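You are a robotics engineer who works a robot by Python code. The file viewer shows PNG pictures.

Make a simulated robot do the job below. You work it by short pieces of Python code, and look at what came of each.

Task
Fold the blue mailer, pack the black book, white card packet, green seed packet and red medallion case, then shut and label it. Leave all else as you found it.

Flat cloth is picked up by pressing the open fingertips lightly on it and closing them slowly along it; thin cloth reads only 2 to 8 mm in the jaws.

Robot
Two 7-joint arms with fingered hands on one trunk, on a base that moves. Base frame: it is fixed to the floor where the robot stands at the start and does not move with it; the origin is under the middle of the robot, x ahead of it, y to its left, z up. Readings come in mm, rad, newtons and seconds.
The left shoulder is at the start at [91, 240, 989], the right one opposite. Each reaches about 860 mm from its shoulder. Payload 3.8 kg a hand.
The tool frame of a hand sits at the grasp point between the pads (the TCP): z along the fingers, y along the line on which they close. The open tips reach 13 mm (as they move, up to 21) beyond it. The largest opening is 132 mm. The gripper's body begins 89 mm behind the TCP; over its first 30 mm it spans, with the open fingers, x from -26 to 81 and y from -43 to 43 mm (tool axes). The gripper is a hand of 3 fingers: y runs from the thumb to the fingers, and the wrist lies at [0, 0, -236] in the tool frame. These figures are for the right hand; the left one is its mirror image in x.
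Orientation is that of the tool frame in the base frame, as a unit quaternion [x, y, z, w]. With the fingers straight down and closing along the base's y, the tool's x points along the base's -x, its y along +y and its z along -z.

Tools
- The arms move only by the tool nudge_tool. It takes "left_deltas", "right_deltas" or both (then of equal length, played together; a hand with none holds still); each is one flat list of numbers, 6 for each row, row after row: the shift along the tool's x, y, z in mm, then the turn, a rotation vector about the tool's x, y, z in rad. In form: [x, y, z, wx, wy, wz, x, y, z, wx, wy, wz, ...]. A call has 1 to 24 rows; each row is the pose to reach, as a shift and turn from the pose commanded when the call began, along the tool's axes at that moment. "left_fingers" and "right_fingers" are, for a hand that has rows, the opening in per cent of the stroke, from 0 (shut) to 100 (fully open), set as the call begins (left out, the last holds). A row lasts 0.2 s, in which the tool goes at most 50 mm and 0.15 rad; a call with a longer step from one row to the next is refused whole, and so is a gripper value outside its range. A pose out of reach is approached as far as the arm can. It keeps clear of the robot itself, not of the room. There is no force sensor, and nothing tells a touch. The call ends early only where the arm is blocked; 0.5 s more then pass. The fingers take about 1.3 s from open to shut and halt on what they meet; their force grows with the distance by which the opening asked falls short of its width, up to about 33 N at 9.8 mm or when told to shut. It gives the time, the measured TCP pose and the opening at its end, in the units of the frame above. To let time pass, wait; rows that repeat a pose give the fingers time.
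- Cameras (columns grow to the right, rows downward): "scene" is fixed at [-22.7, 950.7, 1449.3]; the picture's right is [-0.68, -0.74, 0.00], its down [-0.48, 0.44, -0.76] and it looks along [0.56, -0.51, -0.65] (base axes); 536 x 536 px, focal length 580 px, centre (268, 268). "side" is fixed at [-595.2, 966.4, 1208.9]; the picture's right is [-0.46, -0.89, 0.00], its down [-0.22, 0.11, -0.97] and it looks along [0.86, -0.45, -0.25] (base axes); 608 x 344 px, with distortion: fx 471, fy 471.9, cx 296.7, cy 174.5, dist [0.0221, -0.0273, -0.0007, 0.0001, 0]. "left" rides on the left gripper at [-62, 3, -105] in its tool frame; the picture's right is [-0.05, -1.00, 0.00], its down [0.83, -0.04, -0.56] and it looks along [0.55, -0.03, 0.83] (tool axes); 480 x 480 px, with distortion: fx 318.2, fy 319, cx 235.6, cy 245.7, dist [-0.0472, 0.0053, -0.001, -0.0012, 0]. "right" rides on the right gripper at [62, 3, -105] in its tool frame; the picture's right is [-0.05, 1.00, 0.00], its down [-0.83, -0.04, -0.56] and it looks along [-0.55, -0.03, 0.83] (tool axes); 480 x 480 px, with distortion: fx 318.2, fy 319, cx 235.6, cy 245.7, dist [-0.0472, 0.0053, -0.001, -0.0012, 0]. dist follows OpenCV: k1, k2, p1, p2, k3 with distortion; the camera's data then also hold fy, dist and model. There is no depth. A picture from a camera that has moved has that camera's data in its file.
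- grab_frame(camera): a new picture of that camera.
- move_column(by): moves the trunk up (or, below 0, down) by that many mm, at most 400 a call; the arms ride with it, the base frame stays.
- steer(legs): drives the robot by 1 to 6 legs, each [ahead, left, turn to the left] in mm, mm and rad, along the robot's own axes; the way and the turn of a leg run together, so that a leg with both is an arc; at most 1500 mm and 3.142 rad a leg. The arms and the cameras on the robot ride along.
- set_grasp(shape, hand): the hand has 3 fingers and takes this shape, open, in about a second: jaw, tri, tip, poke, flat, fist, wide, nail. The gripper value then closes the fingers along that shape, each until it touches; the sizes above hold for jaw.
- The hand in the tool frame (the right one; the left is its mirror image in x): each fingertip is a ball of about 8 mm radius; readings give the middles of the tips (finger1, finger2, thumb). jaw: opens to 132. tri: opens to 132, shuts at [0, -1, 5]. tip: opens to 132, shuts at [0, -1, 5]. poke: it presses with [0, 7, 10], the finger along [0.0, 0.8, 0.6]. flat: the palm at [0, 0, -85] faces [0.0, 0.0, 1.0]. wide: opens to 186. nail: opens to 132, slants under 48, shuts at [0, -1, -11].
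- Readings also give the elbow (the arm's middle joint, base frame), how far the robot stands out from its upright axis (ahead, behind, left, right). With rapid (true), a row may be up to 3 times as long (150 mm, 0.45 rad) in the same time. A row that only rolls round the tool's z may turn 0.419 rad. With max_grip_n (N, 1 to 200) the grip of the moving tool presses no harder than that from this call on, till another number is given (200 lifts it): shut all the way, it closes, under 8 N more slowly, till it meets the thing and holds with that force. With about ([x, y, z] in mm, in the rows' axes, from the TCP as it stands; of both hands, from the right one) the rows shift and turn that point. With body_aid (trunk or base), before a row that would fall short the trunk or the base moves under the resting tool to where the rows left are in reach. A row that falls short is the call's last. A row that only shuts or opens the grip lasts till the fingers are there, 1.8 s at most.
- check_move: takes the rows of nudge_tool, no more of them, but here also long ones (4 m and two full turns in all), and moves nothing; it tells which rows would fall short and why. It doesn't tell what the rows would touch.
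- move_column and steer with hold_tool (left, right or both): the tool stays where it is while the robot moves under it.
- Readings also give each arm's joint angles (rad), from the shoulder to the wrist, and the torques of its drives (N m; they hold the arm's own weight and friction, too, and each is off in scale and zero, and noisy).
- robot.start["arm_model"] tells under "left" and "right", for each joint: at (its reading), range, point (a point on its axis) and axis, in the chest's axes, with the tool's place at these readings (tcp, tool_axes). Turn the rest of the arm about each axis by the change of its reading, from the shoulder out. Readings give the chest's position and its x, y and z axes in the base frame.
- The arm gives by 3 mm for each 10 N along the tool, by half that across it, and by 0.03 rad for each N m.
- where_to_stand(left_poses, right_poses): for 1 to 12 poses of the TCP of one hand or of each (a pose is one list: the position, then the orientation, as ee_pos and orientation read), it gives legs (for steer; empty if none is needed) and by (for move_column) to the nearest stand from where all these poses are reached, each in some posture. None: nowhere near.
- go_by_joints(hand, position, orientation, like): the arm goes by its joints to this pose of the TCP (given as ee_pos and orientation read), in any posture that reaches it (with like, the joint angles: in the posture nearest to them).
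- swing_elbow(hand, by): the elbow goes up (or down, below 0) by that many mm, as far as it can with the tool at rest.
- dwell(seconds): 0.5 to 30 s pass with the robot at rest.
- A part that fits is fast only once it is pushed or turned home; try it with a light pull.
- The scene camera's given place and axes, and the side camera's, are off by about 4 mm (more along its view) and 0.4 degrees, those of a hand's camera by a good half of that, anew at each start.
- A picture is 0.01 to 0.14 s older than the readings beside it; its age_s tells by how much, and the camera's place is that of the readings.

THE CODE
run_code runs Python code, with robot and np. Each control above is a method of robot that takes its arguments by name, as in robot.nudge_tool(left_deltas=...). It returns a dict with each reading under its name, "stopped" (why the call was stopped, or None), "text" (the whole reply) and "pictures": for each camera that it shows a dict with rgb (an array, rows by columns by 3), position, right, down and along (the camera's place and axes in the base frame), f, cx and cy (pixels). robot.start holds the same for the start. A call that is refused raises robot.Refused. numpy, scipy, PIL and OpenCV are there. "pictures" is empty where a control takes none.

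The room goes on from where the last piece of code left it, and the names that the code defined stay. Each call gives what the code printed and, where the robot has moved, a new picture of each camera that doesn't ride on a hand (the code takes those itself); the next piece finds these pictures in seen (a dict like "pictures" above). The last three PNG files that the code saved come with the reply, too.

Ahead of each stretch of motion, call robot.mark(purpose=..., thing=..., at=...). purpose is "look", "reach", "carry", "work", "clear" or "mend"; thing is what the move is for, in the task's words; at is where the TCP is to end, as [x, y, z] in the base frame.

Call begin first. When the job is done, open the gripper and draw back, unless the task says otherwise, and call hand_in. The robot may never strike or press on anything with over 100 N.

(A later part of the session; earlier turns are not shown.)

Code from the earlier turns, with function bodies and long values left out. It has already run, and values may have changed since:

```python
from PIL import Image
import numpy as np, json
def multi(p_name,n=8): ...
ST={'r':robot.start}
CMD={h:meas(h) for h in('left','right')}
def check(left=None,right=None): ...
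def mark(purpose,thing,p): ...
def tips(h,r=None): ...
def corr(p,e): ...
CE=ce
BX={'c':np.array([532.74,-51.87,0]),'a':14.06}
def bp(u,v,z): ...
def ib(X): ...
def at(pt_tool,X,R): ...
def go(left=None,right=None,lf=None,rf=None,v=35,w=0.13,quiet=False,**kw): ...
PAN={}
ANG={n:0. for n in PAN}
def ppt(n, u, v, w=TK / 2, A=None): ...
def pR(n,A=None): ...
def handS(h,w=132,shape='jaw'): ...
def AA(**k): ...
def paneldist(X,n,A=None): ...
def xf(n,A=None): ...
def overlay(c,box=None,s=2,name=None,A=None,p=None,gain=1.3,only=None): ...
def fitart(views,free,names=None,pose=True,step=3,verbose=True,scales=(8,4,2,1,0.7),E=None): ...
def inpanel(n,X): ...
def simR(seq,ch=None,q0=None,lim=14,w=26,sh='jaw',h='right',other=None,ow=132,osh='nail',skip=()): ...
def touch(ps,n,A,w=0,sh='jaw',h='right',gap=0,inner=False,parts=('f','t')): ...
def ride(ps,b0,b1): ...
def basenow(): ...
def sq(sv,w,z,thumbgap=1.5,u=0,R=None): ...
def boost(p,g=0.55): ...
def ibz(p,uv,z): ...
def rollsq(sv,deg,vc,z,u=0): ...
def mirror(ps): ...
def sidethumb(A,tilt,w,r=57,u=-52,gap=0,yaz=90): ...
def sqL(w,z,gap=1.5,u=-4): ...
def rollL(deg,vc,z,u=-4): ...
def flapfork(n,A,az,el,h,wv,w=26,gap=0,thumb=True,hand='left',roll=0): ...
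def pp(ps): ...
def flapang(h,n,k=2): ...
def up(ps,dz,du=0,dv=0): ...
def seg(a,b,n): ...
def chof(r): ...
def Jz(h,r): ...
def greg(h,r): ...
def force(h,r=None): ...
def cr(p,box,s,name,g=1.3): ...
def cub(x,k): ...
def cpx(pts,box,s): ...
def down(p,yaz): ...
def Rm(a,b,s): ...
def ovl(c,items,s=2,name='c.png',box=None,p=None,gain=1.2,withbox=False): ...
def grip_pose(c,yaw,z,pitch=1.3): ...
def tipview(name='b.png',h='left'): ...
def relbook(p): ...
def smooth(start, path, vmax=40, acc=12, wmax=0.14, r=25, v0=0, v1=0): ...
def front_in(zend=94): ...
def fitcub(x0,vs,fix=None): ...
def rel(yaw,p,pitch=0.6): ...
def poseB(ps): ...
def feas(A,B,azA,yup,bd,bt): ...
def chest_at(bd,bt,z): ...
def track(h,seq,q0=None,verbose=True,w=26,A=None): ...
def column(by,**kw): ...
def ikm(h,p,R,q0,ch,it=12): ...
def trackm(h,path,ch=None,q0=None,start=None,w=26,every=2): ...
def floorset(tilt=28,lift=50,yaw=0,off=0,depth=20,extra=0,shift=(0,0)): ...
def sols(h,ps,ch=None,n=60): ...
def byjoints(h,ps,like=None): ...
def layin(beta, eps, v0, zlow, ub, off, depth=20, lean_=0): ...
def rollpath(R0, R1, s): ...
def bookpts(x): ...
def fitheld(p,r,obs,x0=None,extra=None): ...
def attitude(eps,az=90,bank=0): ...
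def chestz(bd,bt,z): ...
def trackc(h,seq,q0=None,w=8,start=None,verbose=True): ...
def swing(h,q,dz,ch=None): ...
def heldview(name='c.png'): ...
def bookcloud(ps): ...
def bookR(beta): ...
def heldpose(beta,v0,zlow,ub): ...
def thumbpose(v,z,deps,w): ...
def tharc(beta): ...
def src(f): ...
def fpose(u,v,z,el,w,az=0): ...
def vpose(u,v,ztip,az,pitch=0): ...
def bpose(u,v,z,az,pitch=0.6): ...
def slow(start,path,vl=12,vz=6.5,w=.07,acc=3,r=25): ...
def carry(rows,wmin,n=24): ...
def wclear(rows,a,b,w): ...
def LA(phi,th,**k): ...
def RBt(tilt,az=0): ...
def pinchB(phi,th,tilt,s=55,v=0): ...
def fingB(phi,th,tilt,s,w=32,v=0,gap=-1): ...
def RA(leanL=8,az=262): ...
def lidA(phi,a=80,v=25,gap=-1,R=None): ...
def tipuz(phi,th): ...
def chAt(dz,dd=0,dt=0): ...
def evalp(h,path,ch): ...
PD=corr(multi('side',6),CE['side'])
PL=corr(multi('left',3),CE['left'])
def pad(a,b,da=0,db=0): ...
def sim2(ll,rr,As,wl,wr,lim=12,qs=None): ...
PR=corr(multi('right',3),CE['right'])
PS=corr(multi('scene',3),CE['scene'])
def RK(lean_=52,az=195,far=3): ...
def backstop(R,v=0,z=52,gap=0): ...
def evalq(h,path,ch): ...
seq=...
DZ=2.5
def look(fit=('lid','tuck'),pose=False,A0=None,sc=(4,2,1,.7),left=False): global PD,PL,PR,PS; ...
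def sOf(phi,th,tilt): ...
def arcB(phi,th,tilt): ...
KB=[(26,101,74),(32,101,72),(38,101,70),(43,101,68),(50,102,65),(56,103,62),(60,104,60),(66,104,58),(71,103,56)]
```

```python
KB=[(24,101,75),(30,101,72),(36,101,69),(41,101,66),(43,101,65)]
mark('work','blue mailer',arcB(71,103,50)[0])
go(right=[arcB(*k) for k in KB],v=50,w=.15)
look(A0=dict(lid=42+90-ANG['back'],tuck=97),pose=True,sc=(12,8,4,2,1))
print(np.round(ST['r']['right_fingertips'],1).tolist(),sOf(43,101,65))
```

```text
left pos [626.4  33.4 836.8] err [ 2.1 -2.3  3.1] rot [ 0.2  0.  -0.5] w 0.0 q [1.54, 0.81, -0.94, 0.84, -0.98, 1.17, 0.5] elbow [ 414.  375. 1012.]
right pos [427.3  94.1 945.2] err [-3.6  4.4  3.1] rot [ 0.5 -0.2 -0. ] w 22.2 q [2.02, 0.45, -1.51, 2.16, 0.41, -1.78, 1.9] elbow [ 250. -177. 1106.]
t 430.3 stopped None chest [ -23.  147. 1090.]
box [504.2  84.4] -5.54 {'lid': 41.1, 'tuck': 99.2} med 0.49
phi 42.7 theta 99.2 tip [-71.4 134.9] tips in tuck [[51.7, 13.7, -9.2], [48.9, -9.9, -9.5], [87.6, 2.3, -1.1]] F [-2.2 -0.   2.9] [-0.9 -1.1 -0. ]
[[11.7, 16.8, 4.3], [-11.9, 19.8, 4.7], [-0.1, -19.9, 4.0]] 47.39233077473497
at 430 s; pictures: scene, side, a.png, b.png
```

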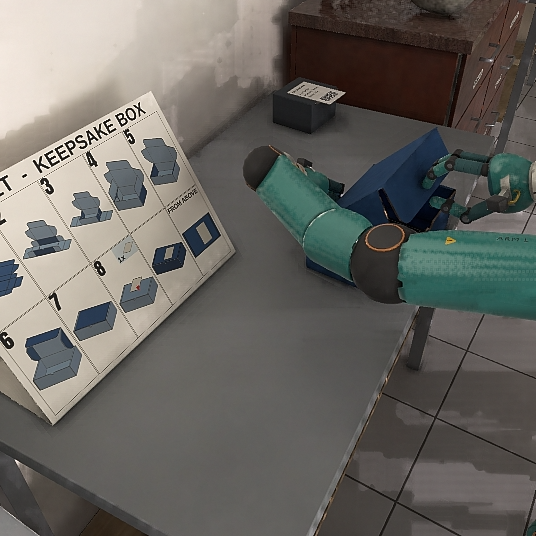

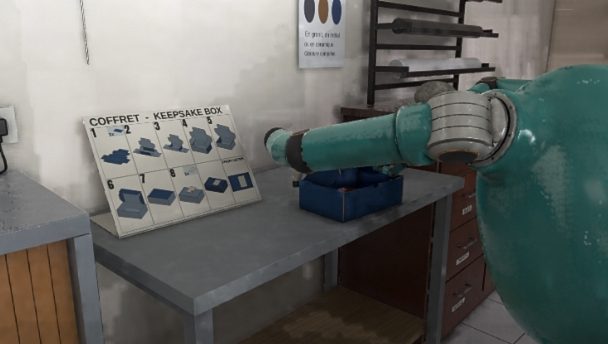

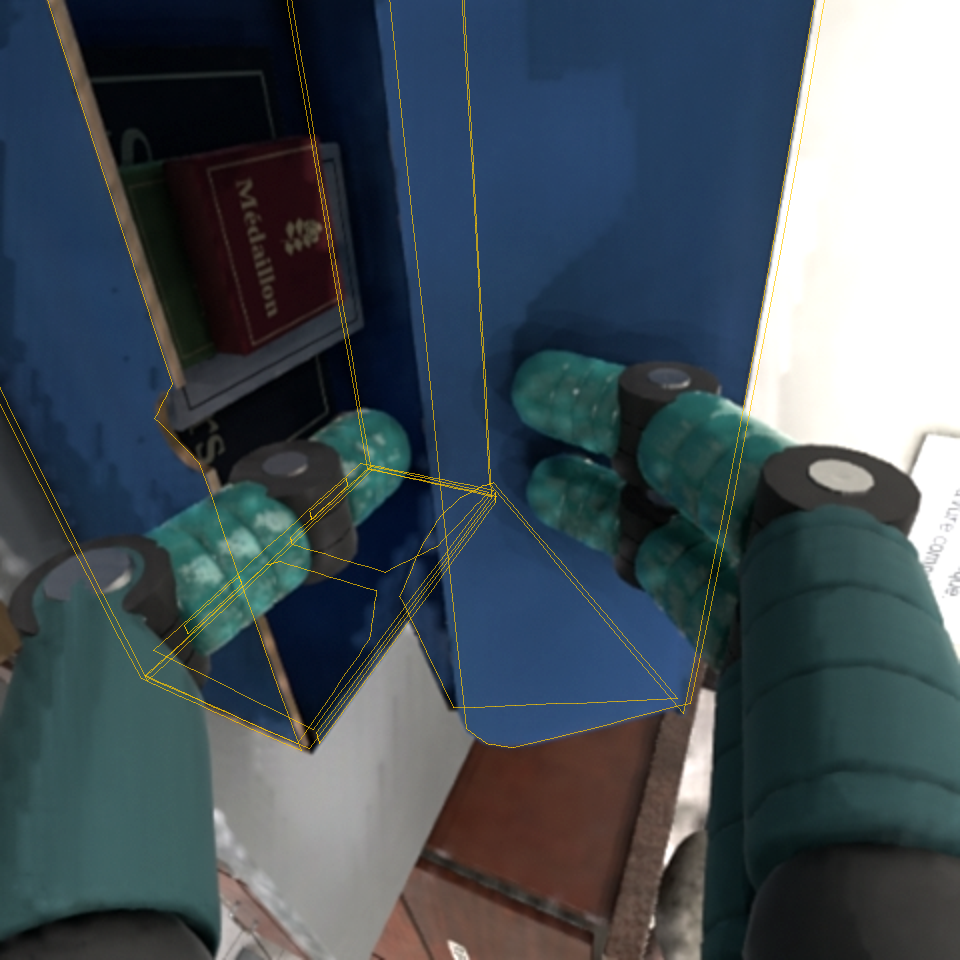

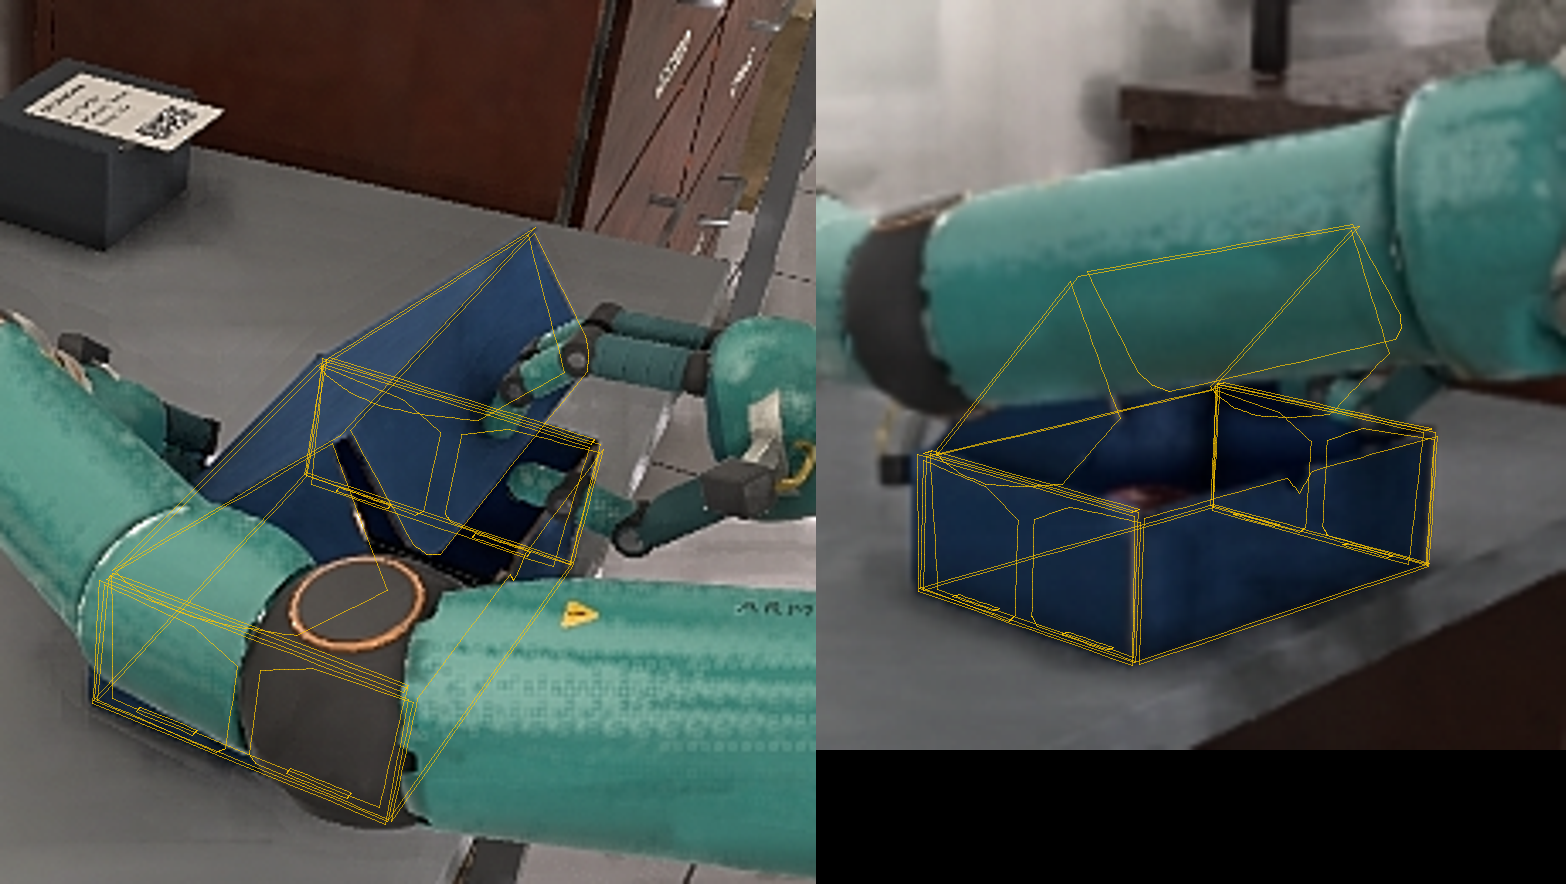

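```python
KB=[(46,102,63),(51,103,60),(56,104.5,57),(59,105,55)]
simR([(arcB(*k),LA(k[0],k[1]),22) for k in KB],lim=20,h='right',ow=0,osh='jaw',skip=('tuck',))
go(right=[arcB(*k) for k in KB],v=50,w=.15)
look(A0=dict(lid=58+90-ANG['back'],tuck=102),pose=True,sc=(12,8,4,2,1))
print(np.round(ST['r']['right_fingertips'],1).tolist(),sOf(59,105,55))
cr(PR,(0,0,480,480),2,'c.png',1.7)
```

```text
0 ok m0.21 j6 q7 1.8 elb [ 249. -184. 1069.] cab 306 []
1 ok m0.22 j6 q7 1.8 elb [ 249. -184. 1067.] cab 305 []
2 ok m0.24 j6 q7 1.8 elb [ 248. -185. 1065.] cab 305 ['t2-front 13']
3 ok m0.25 j6 q7 1.8 elb [ 248. -186. 1065.] cab 304 ['t2-front 11']
left pos [627.1  33.5 836.6] err [ 2.8 -2.3  2.9] rot [ 0.2  0.  -0.5] w 0.0 q [1.54, 0.82, -0.94, 0.84, -0.98, 1.17, 0.5] elbow [ 416.  376. 1014.]
right pos [416.7  93.7 906.9] err [-0.   0.8  1.5] rot [ 0.4 -0.3  0.1] w 21.0 q [1.98, 0.45, -1.48, 2.14, 0.54, -1.72, 1.87] elbow [ 254. -181. 1088.]
t 431.6 stopped None chest [ -23.  147. 1089.]
box [507.2  86.9] -5.03 {'lid': 53.5, 'tuck': 88.9} med 1.49
phi 55.1 theta 88.9 tip [-91.2 108.1] tips in tuck [[54.5, 11.5, 7.3], [55.9, -13.9, 7.2], [94.1, -1.1, 6.9]] F [-0.8 -0.3  0.2] [-0.9  0.4  1.1]
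[[12.9, 19.5, 5.2], [-12.5, 18.4, 5.1], [-0.1, -19.9, 4.0]] 43.20354056994858
at 432 s; pictures: scene, side, a.png, b.png, c.png
```

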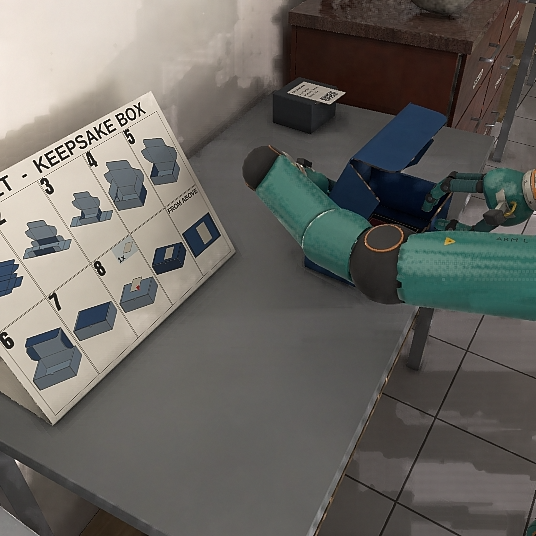

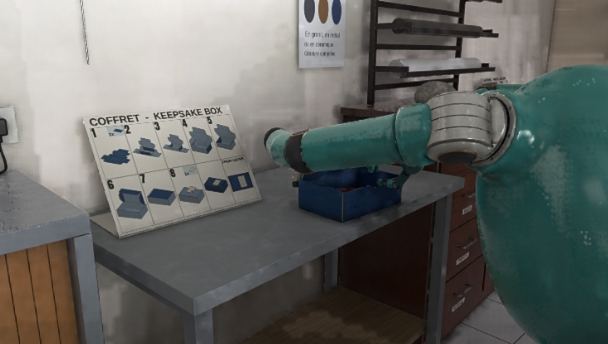

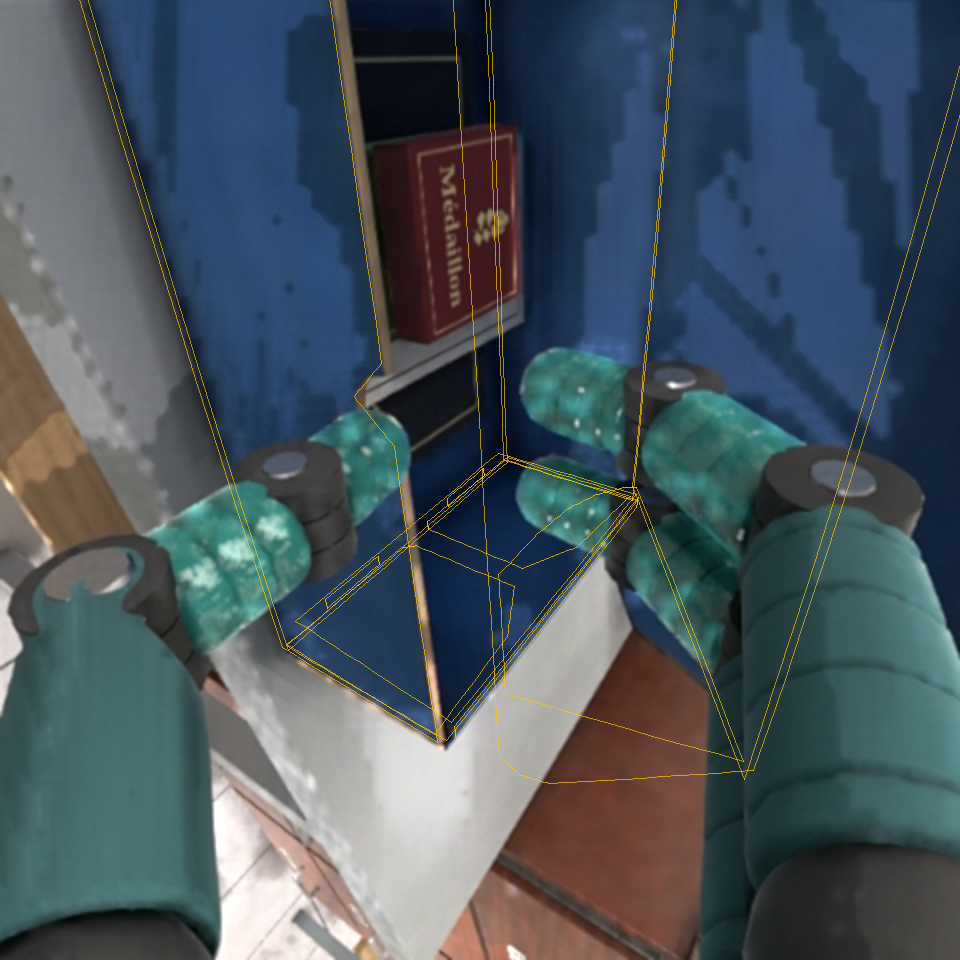

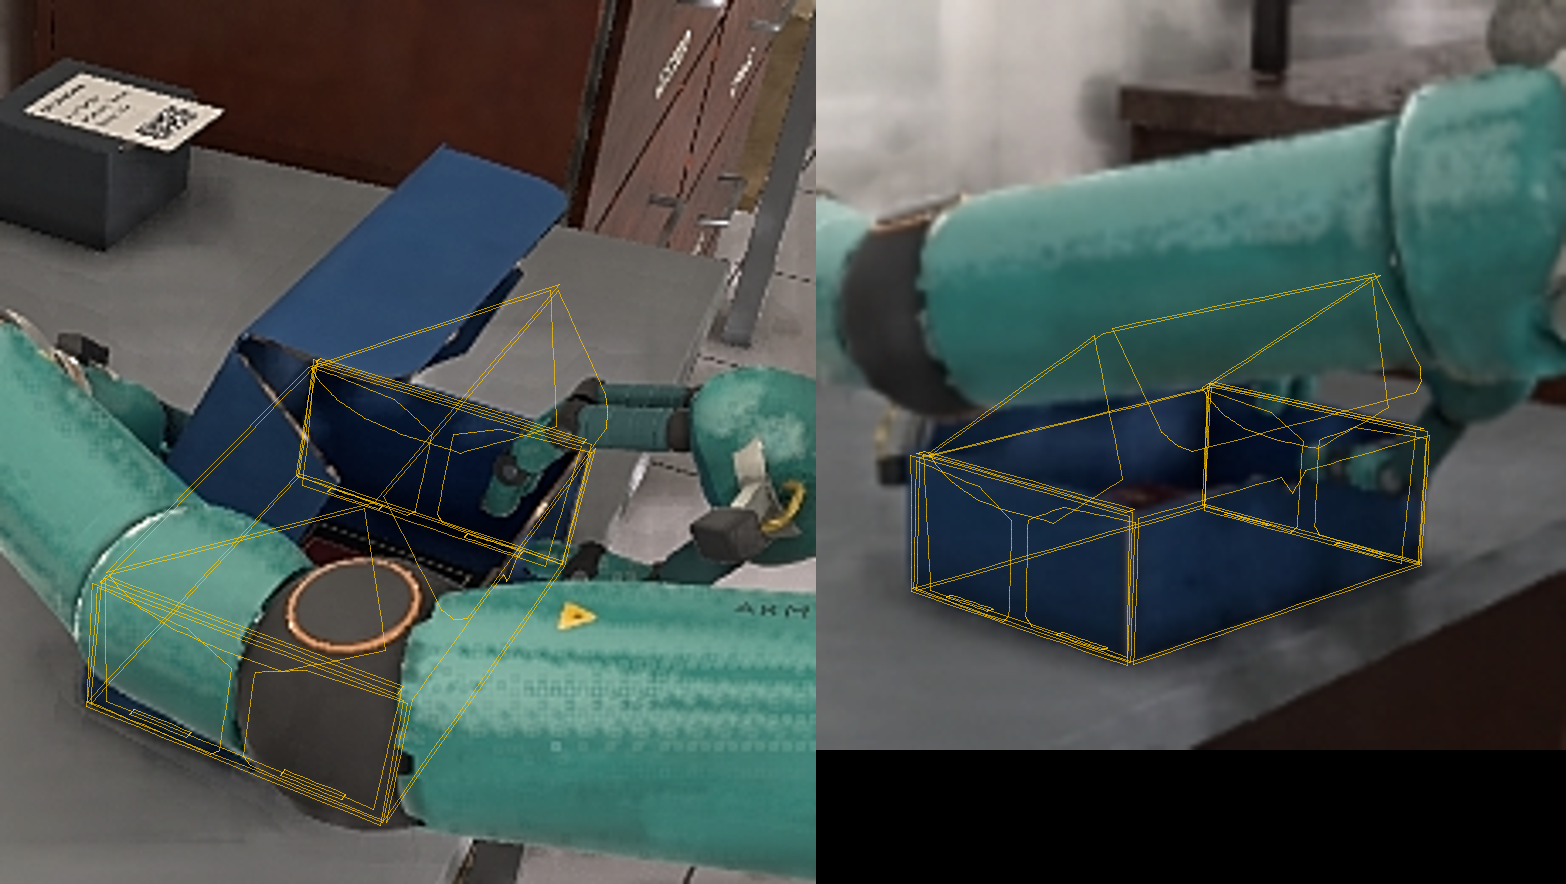

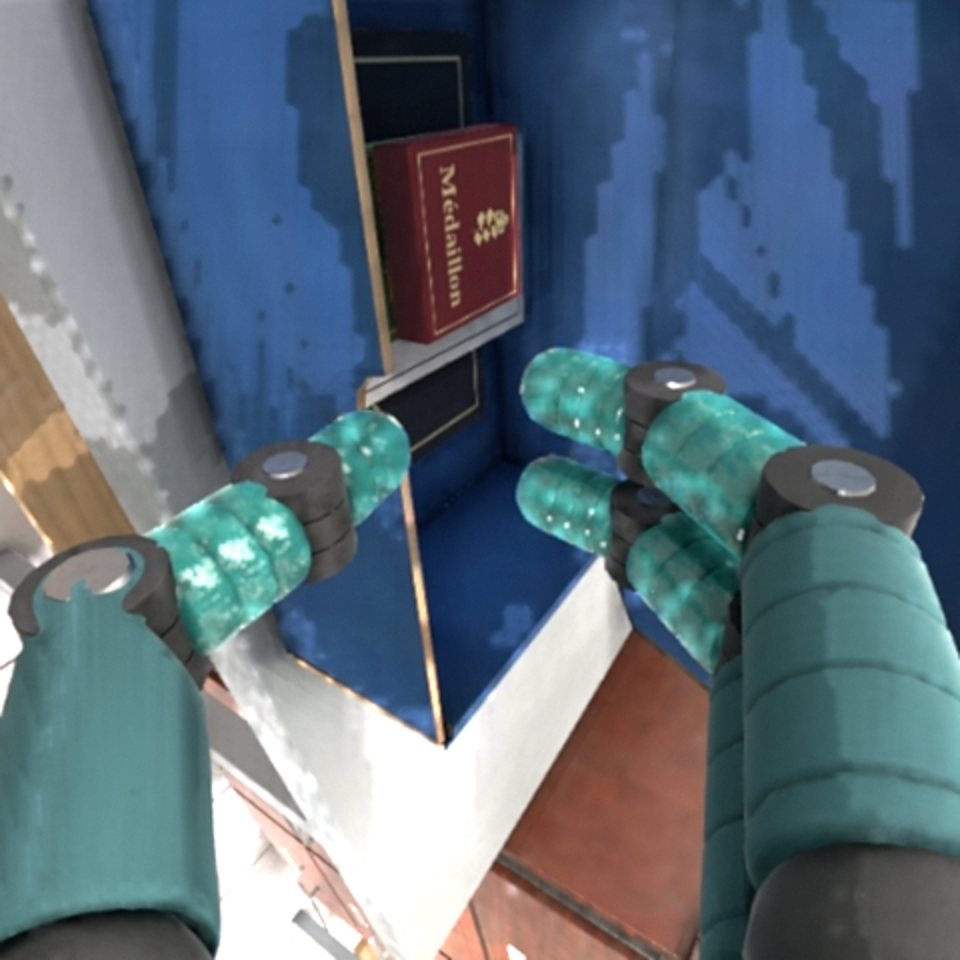

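```python
ANG.update(lid=19+90-ANG['back'],tuck=72); BX['c']=np.array([507.,85,0]); BX['a']=-5.3
fitart([PS,PD],['lid','tuck'],pose=True,scales=(12,8,4,2,1,.7))
fitart([PS,PD,PR],['lid','tuck','flapL','flapR','front','back'],pose=True,scales=(2,1,.7))
look(fit=None,left=True)
print(BX,ANG)
```

```text
box [511.3  82.6] -5.06 {'lid': 20.6, 'tuck': 70.4} med 0.66
box [508.7  85.6] -5.05 {'lid': 21.2, 'tuck': 69.6, 'flapL': 91.8, 'flapR': 89.0, 'front': 88.2, 'back': 90.5} med 0.46
phi 21.7 theta 69.6 tip [-49.2 219.8] tips in tuck [[101.6, 12.7, 101.6], [102.5, -12.7, 102.6], [125.9, 0.1, 132.8]] F [-0.8 -0.3  0.2] [-0.9  0.4  1.1]
{'c': array([508.7355372 ,  85.57807671,   0.        ]), 'a': -5.050154285781345} {'base': 0.0, 'front': 88.19288733658658, 'back': 90.54349355052744, 'lid': 21.20352297543255, 'tuck': 69.57027962378852, 'bearL': 90, 'fearL': 90, 'flapL': 91.80826150557819, 'sideL': 89.5, 'spineL': 88, 'innerL': 90.5, 'bearR': 90, 'fearR': 90, 'flapR': 89.03785450312975, 'sideR': 89.5, 'spineR': 88, 'innerR': 90.5, 'tip': 0, 'slotbL': 0.0, 'slotfL': 0.0, 'slotbR': 0.0, 'slotfR': 0.0}
at 432 s; pictures: a.png, b.png, c.png
```

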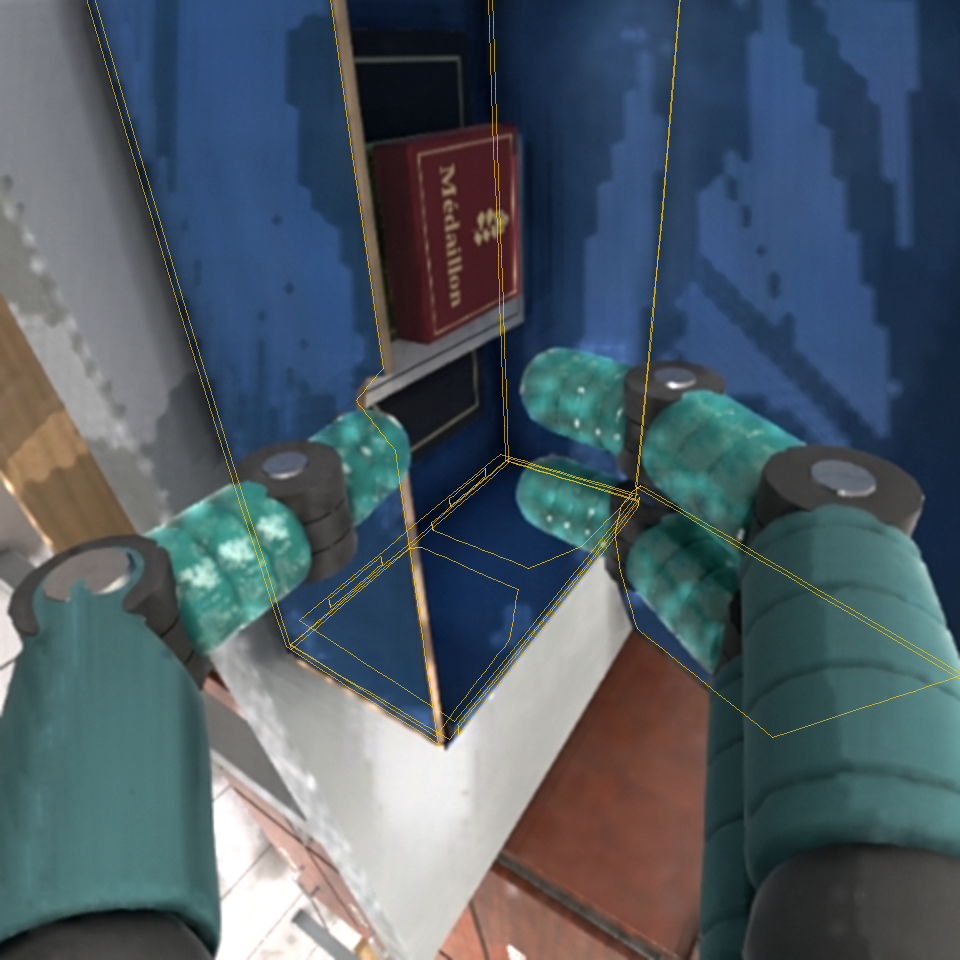

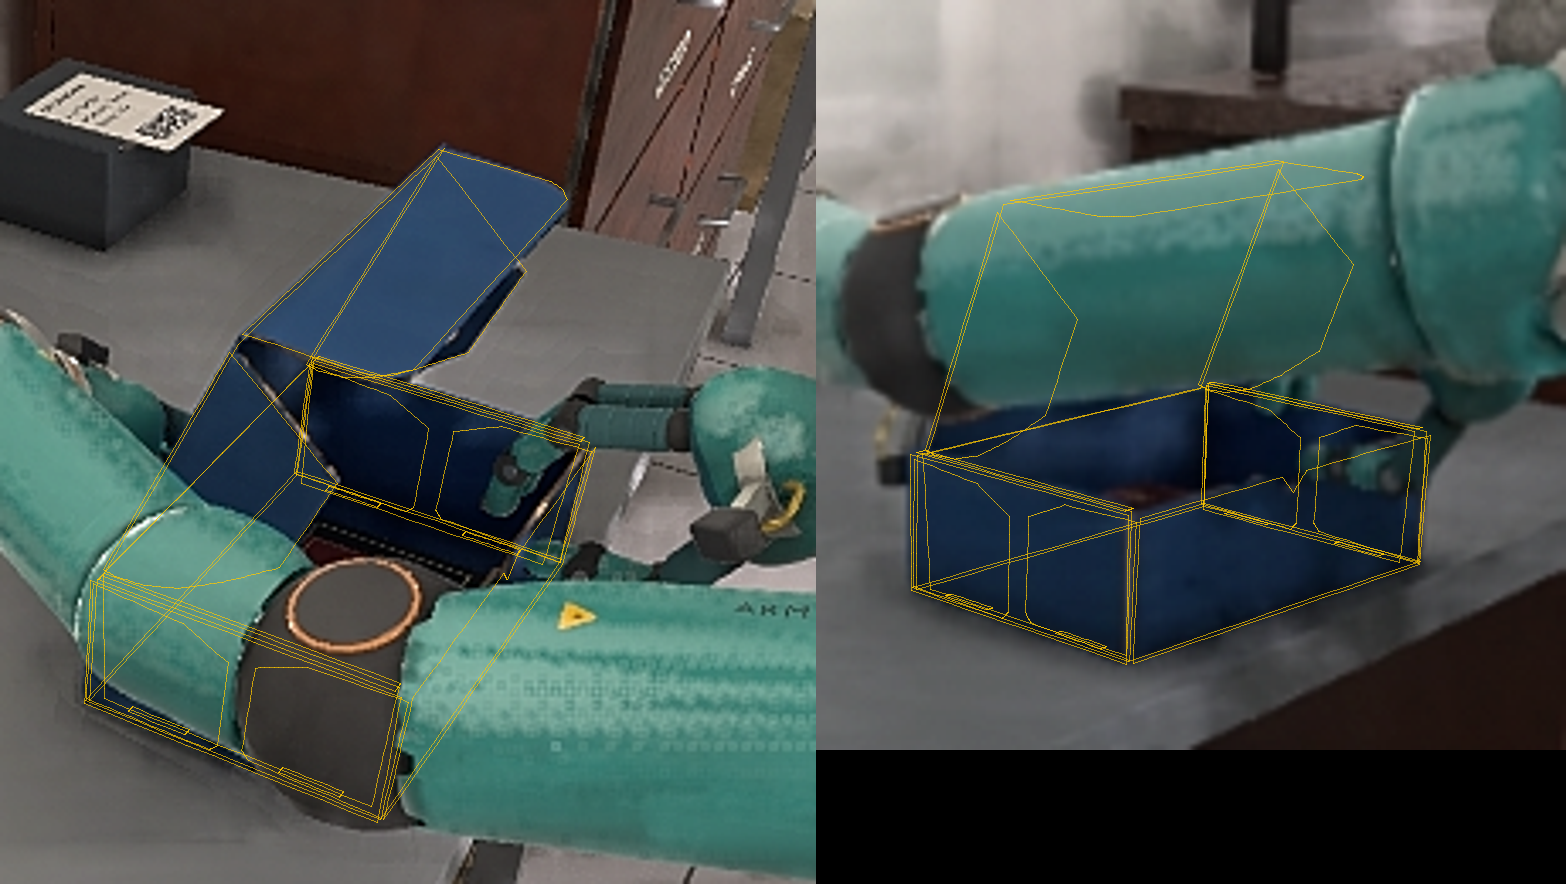

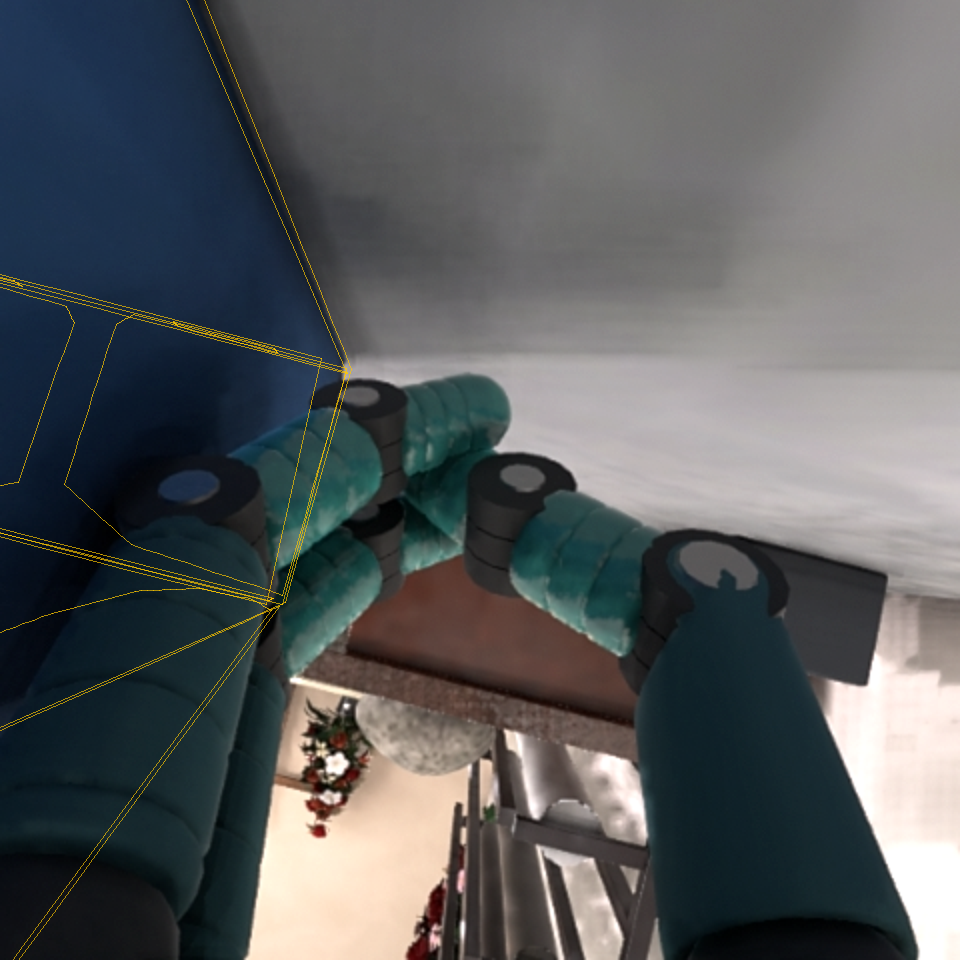

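```python
PS=corr(multi('scene',10),CE['scene'])
im=Image.new('RGB',(1500,1000))
for j,(fr,fl) in enumerate(((89,88),(95,94))):
    a=overlay('scene',(380,110,455,190),10,None,A=AA(flapR=fr,flapL=fl),p=PS,gain=2.0); im.paste(a,(750*j,0))
im.crop((0,0,1500,800)).save('a.png')
im=Image.new('RGB',(1500,800))
for j,(fr,fl) in enumerate(((89,88),(95,94))):
    a=overlay('scene',(320,150,395,230),10,None,A=AA(flapR=fr,flapL=fl),p=PS,gain=2.0); im.paste(a,(750*j,0))
im.save('b.png')
im=Image.new('RGB',(1500,800))
for j,(fr,fl) in enumerate(((89,88),(95,94))):
    a=overlay('right',(270,250,395,383),6,None,A=AA(flapR=fr,flapL=fl),p=PR,gain=1.6); im.paste(a,(750*j,0))
im.save('c.png')
```

```text
at 432 s; pictures: a.png, b.png, c.png
```

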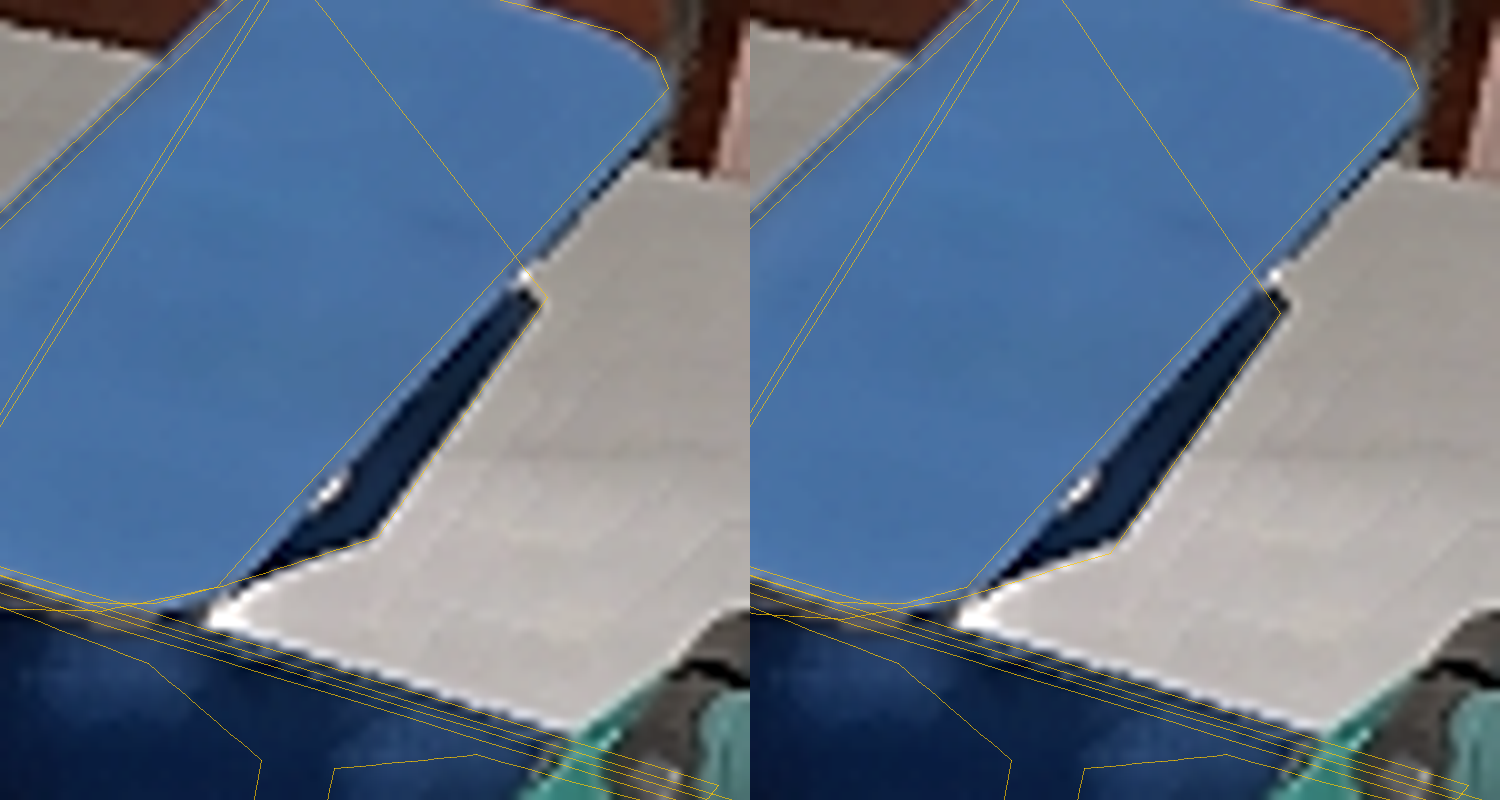

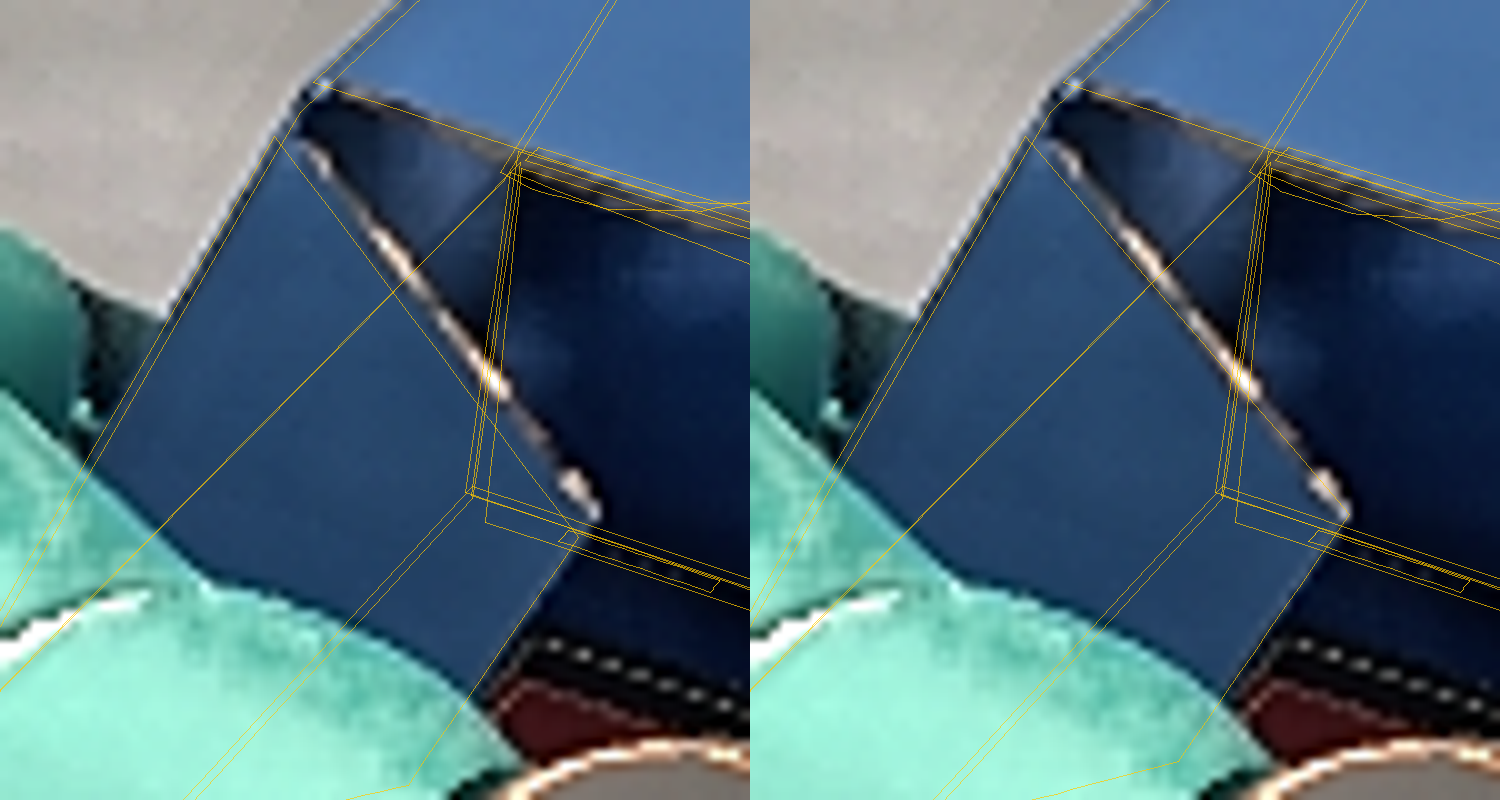

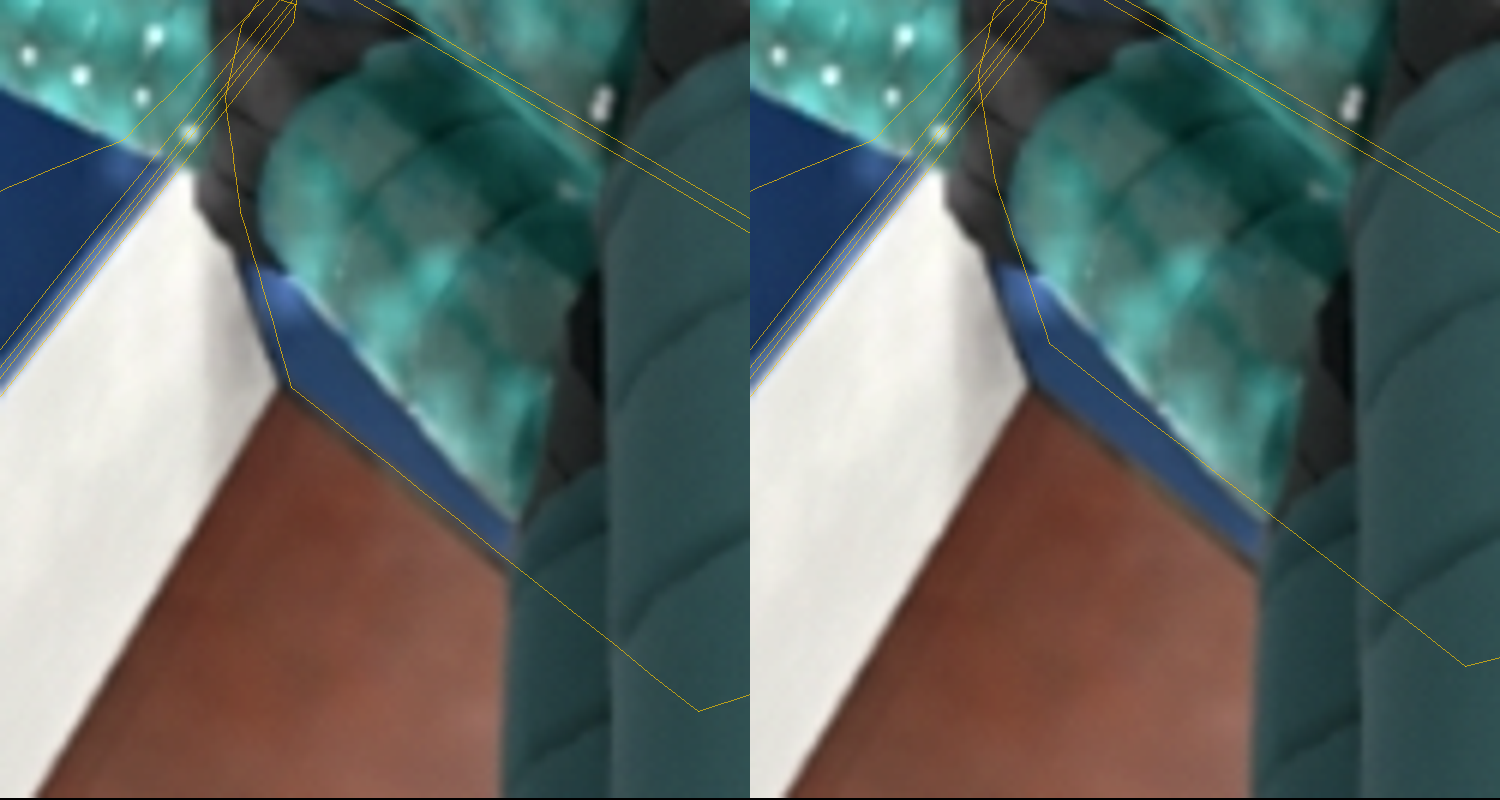

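```python
ANG.update(flapR=91,flapL=92,front=88.8,back=91.2,lid=21.7+90-91.2)
def handL():
    X,r,n=handS('left',-14,'jaw'); X=X.copy()
    for i,a in enumerate(n):
        if a in('f2','t2','f1','t1'): X[i,2]-=3*np.clip((X[i,2]+41)/45,0,1)
    return X,r,n
HL=handL()
def lidA(phi,a=80,v=5,gap=0,ln=25,far=8):
    A=LA(phi,100); R=RK(ln,185,far); X,r,n=HL; no=-pR('lid',A)[:,2]
    p=at([0,0,1.5],ppt('lid',156.3+a,v,-8,A),R)[0]+no*45
    for i in range(100):
        dd=paneldist(X@R.T+p,'lid',A)-r; d=dd.min()-gap
        if d<.1: break
        p=p-no*max(.9*d,.1)
    j=dd.argmin(); lidA.info=(n[j],((ib(X[j]@R.T+p)-xf('lid',A)[1])@xf('lid',A)[0]-[156.3,0,0]).round().tolist())
    return (p+[0,0,DZ],R)
for phi in (22,30,38,46,54,62,70,90):
    ps=lidA(phi,a=70); print(phi,ib(ps[0]).round(),lidA.info)
def tipB(phi,th,tilt,s,gap=0,T=np.array([0,1.,3])): return up(at(T,ppt('tuck',310+s,0,-7-gap,LA(phi,th)),RBt(tilt)),DZ)
WB=(bp(-135,0,158),RBt(58))
print(ib(CMD['right'][0]).round(),[ib(tipB(57,th,55,s)[0]).round() for th,s in((70,47),(85,47),(104,47))])
```

```text
22 [ 76.   6. 156.] ('f0', [117.0, 31.0, -12.0])
30 [ 60.   6. 151.] ('f0', [118.0, 31.0, -12.0])
38 [ 47.   6. 146.] ('f2', [68.0, 16.0, -8.0])
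46 [ 39.   6. 141.] ('f2', [69.0, 16.0, -8.0])
54 [ 31.   6. 135.] ('f2', [70.0, 16.0, -8.0])
62 [ 24.   6. 128.] ('f2', [71.0, 16.0, -8.0])
70 [ 18.   6. 119.] ('f2', [71.0, 16.0, -8.0])
90 [ 9.  6. 96.] ('f2', [73.0, 16.0, -8.0])
[-92.  -1. 105.] [array([-96.,  -0., 143.]), array([-89.,  -0., 133.]), array([-77.,  -0., 123.])]
at 432 s; pictures: none, as the robot has not moved
```

```python
l0=lidA(21.7,a=70,gap=6)
pl=[(bp(128,-28,75),RK(45,185,8)),(bp(112,-5,135),RK(30,185,8)),l0]
ll=smooth(CMD['left'],pl,vmax=36,acc=12,wmax=.14,r=20,v1=6)
PH=[25,30,35,40,45,50,54,56]
As=[ANG]*len(ll)+[LA(p,70) for p in PH]
ll=ll+[lidA(p,a=70,gap=-1) for p in PH]
rr=smooth(CMD['right'],[(bp(-125,0,120),RBt(56)),WB],vmax=25,acc=10,r=12)
ll,rr=pad(ll,rr); print(len(ll))
qs=sim2(ll,rr,As,0,5,lim=12)
```

```text
14
0 L E0 m0.83 j4 ['f0-back -7', 'f0-lid -5'] R E0 m0.27 j6 [] gap 140 upper cam
1 L E0 m0.78 j6 ['f1-back 6', 'f0-lid 2'] R E0 m0.24 j6 [] gap 138 upper cam
2 L E0 m0.69 j6 [] R E0 m0.21 j6 [] gap 138 upper cam
3 L E0 m0.59 j6 [] R E0 m0.19 j6 [] gap 136 upper cam
4 L E0 m0.55 j6 ['f0-lid 10'] R E0 m0.18 j6 [] gap 140 upper wrist
5 L E0 m0.53 j6 ['f0-lid 2'] R E0 m0.18 j6 [] gap 141 upper wrist
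6 L E0 m0.55 j6 ['f0-lid -5'] R E0 m0.18 j6 [] gap 142 f0 f2
7 L E0 m0.57 j6 ['f0-lid -4'] R E0 m0.18 j6 [] gap 132 f0 f2
8 L E0 m0.59 j6 ['f2-lid -6'] R E0 m0.18 j6 [] gap 122 f0 f2
9 L E0 m0.60 j6 ['f2-lid -6'] R E0 m0.18 j6 [] gap 116 f0 f2
10 L E0 m0.61 j6 ['f2-lid -5'] R E0 m0.18 j6 [] gap 111 f0 f2
11 L E0 m0.63 j6 ['f2-lid -5'] R E0 m0.18 j6 [] gap 106 f0 f2
12 L E0 m0.64 j6 ['f2-lid -4'] R E0 m0.18 j6 [] gap 102 f0 f2
13 L E0 m0.64 j6 ['f2-lid -4'] R E0 m0.18 j6 [] gap 100 f0 f2
at 432 s; pictures: none, as the robot has not moved
```

```python
mark('mend','blue mailer',ll[-1][0])
go(left=ll,right=rr,rf=0,v=50,w=.15)
look(A0=dict(lid=55+90-ANG['back'],tuck=70),pose=True,sc=(12,8,4,2,1),left=True)
print(np.round(ST['r']['right_fingertips'],1).tolist(),np.round(ST['r']['left_fingertips'],1).tolist(),[(inpanel('lid',x-[0,0,DZ])-[156.3,0,0]).round(1).tolist() for x in tips('left')])
```

```text
left pos [538.8  85.  935.6] err [ 1.1 -3.7  3.3] rot [ 0.2 -0.1 -0.3] w 0.0 q [1.85, 1.1, -1.18, 1.42, -1.16, 1.36, 1.09] elbow [ 414.  432. 1122.]
right pos [373.6  99.6 960.5] err [-0.6  2.1  2.5] rot [ 0.5 -0.1 -0.2] w 0.0 q [2.13, 0.45, -1.45, 2.29, 0.68, -1.84, 2.0] elbow [ 255. -163. 1142.]
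t 434.8 stopped None chest [ -23.  147. 1090.]
box [506.   84.5] -4.85 {'lid': 48.3, 'tuck': 73.4} med 0.44
phi 49.5 theta 73.4 tip [-99.2 139.4] tips in tuck [[86.1, 15.8, -31.4], [85.8, -8.2, -32.0], [89.5, 4.0, -31.9]] F [-0.6 -0.1  0.5] [ 0.6 -2.1  2. ]
[[12.0, 2.1, 4.1], [-12.0, 2.9, 3.7], [0.2, -0.6, 2.2]] [[-11.5, -2.2, 1.3], [11.9, 0.0, 2.2], [-0.2, 2.9, 0.0]] [[66.6, 13.2, -7.0], [71.7, -8.5, -14.4], [73.4, 3.2, -9.8]]
at 437 s; pictures: scene, side, a.png, b.png, c.png
```

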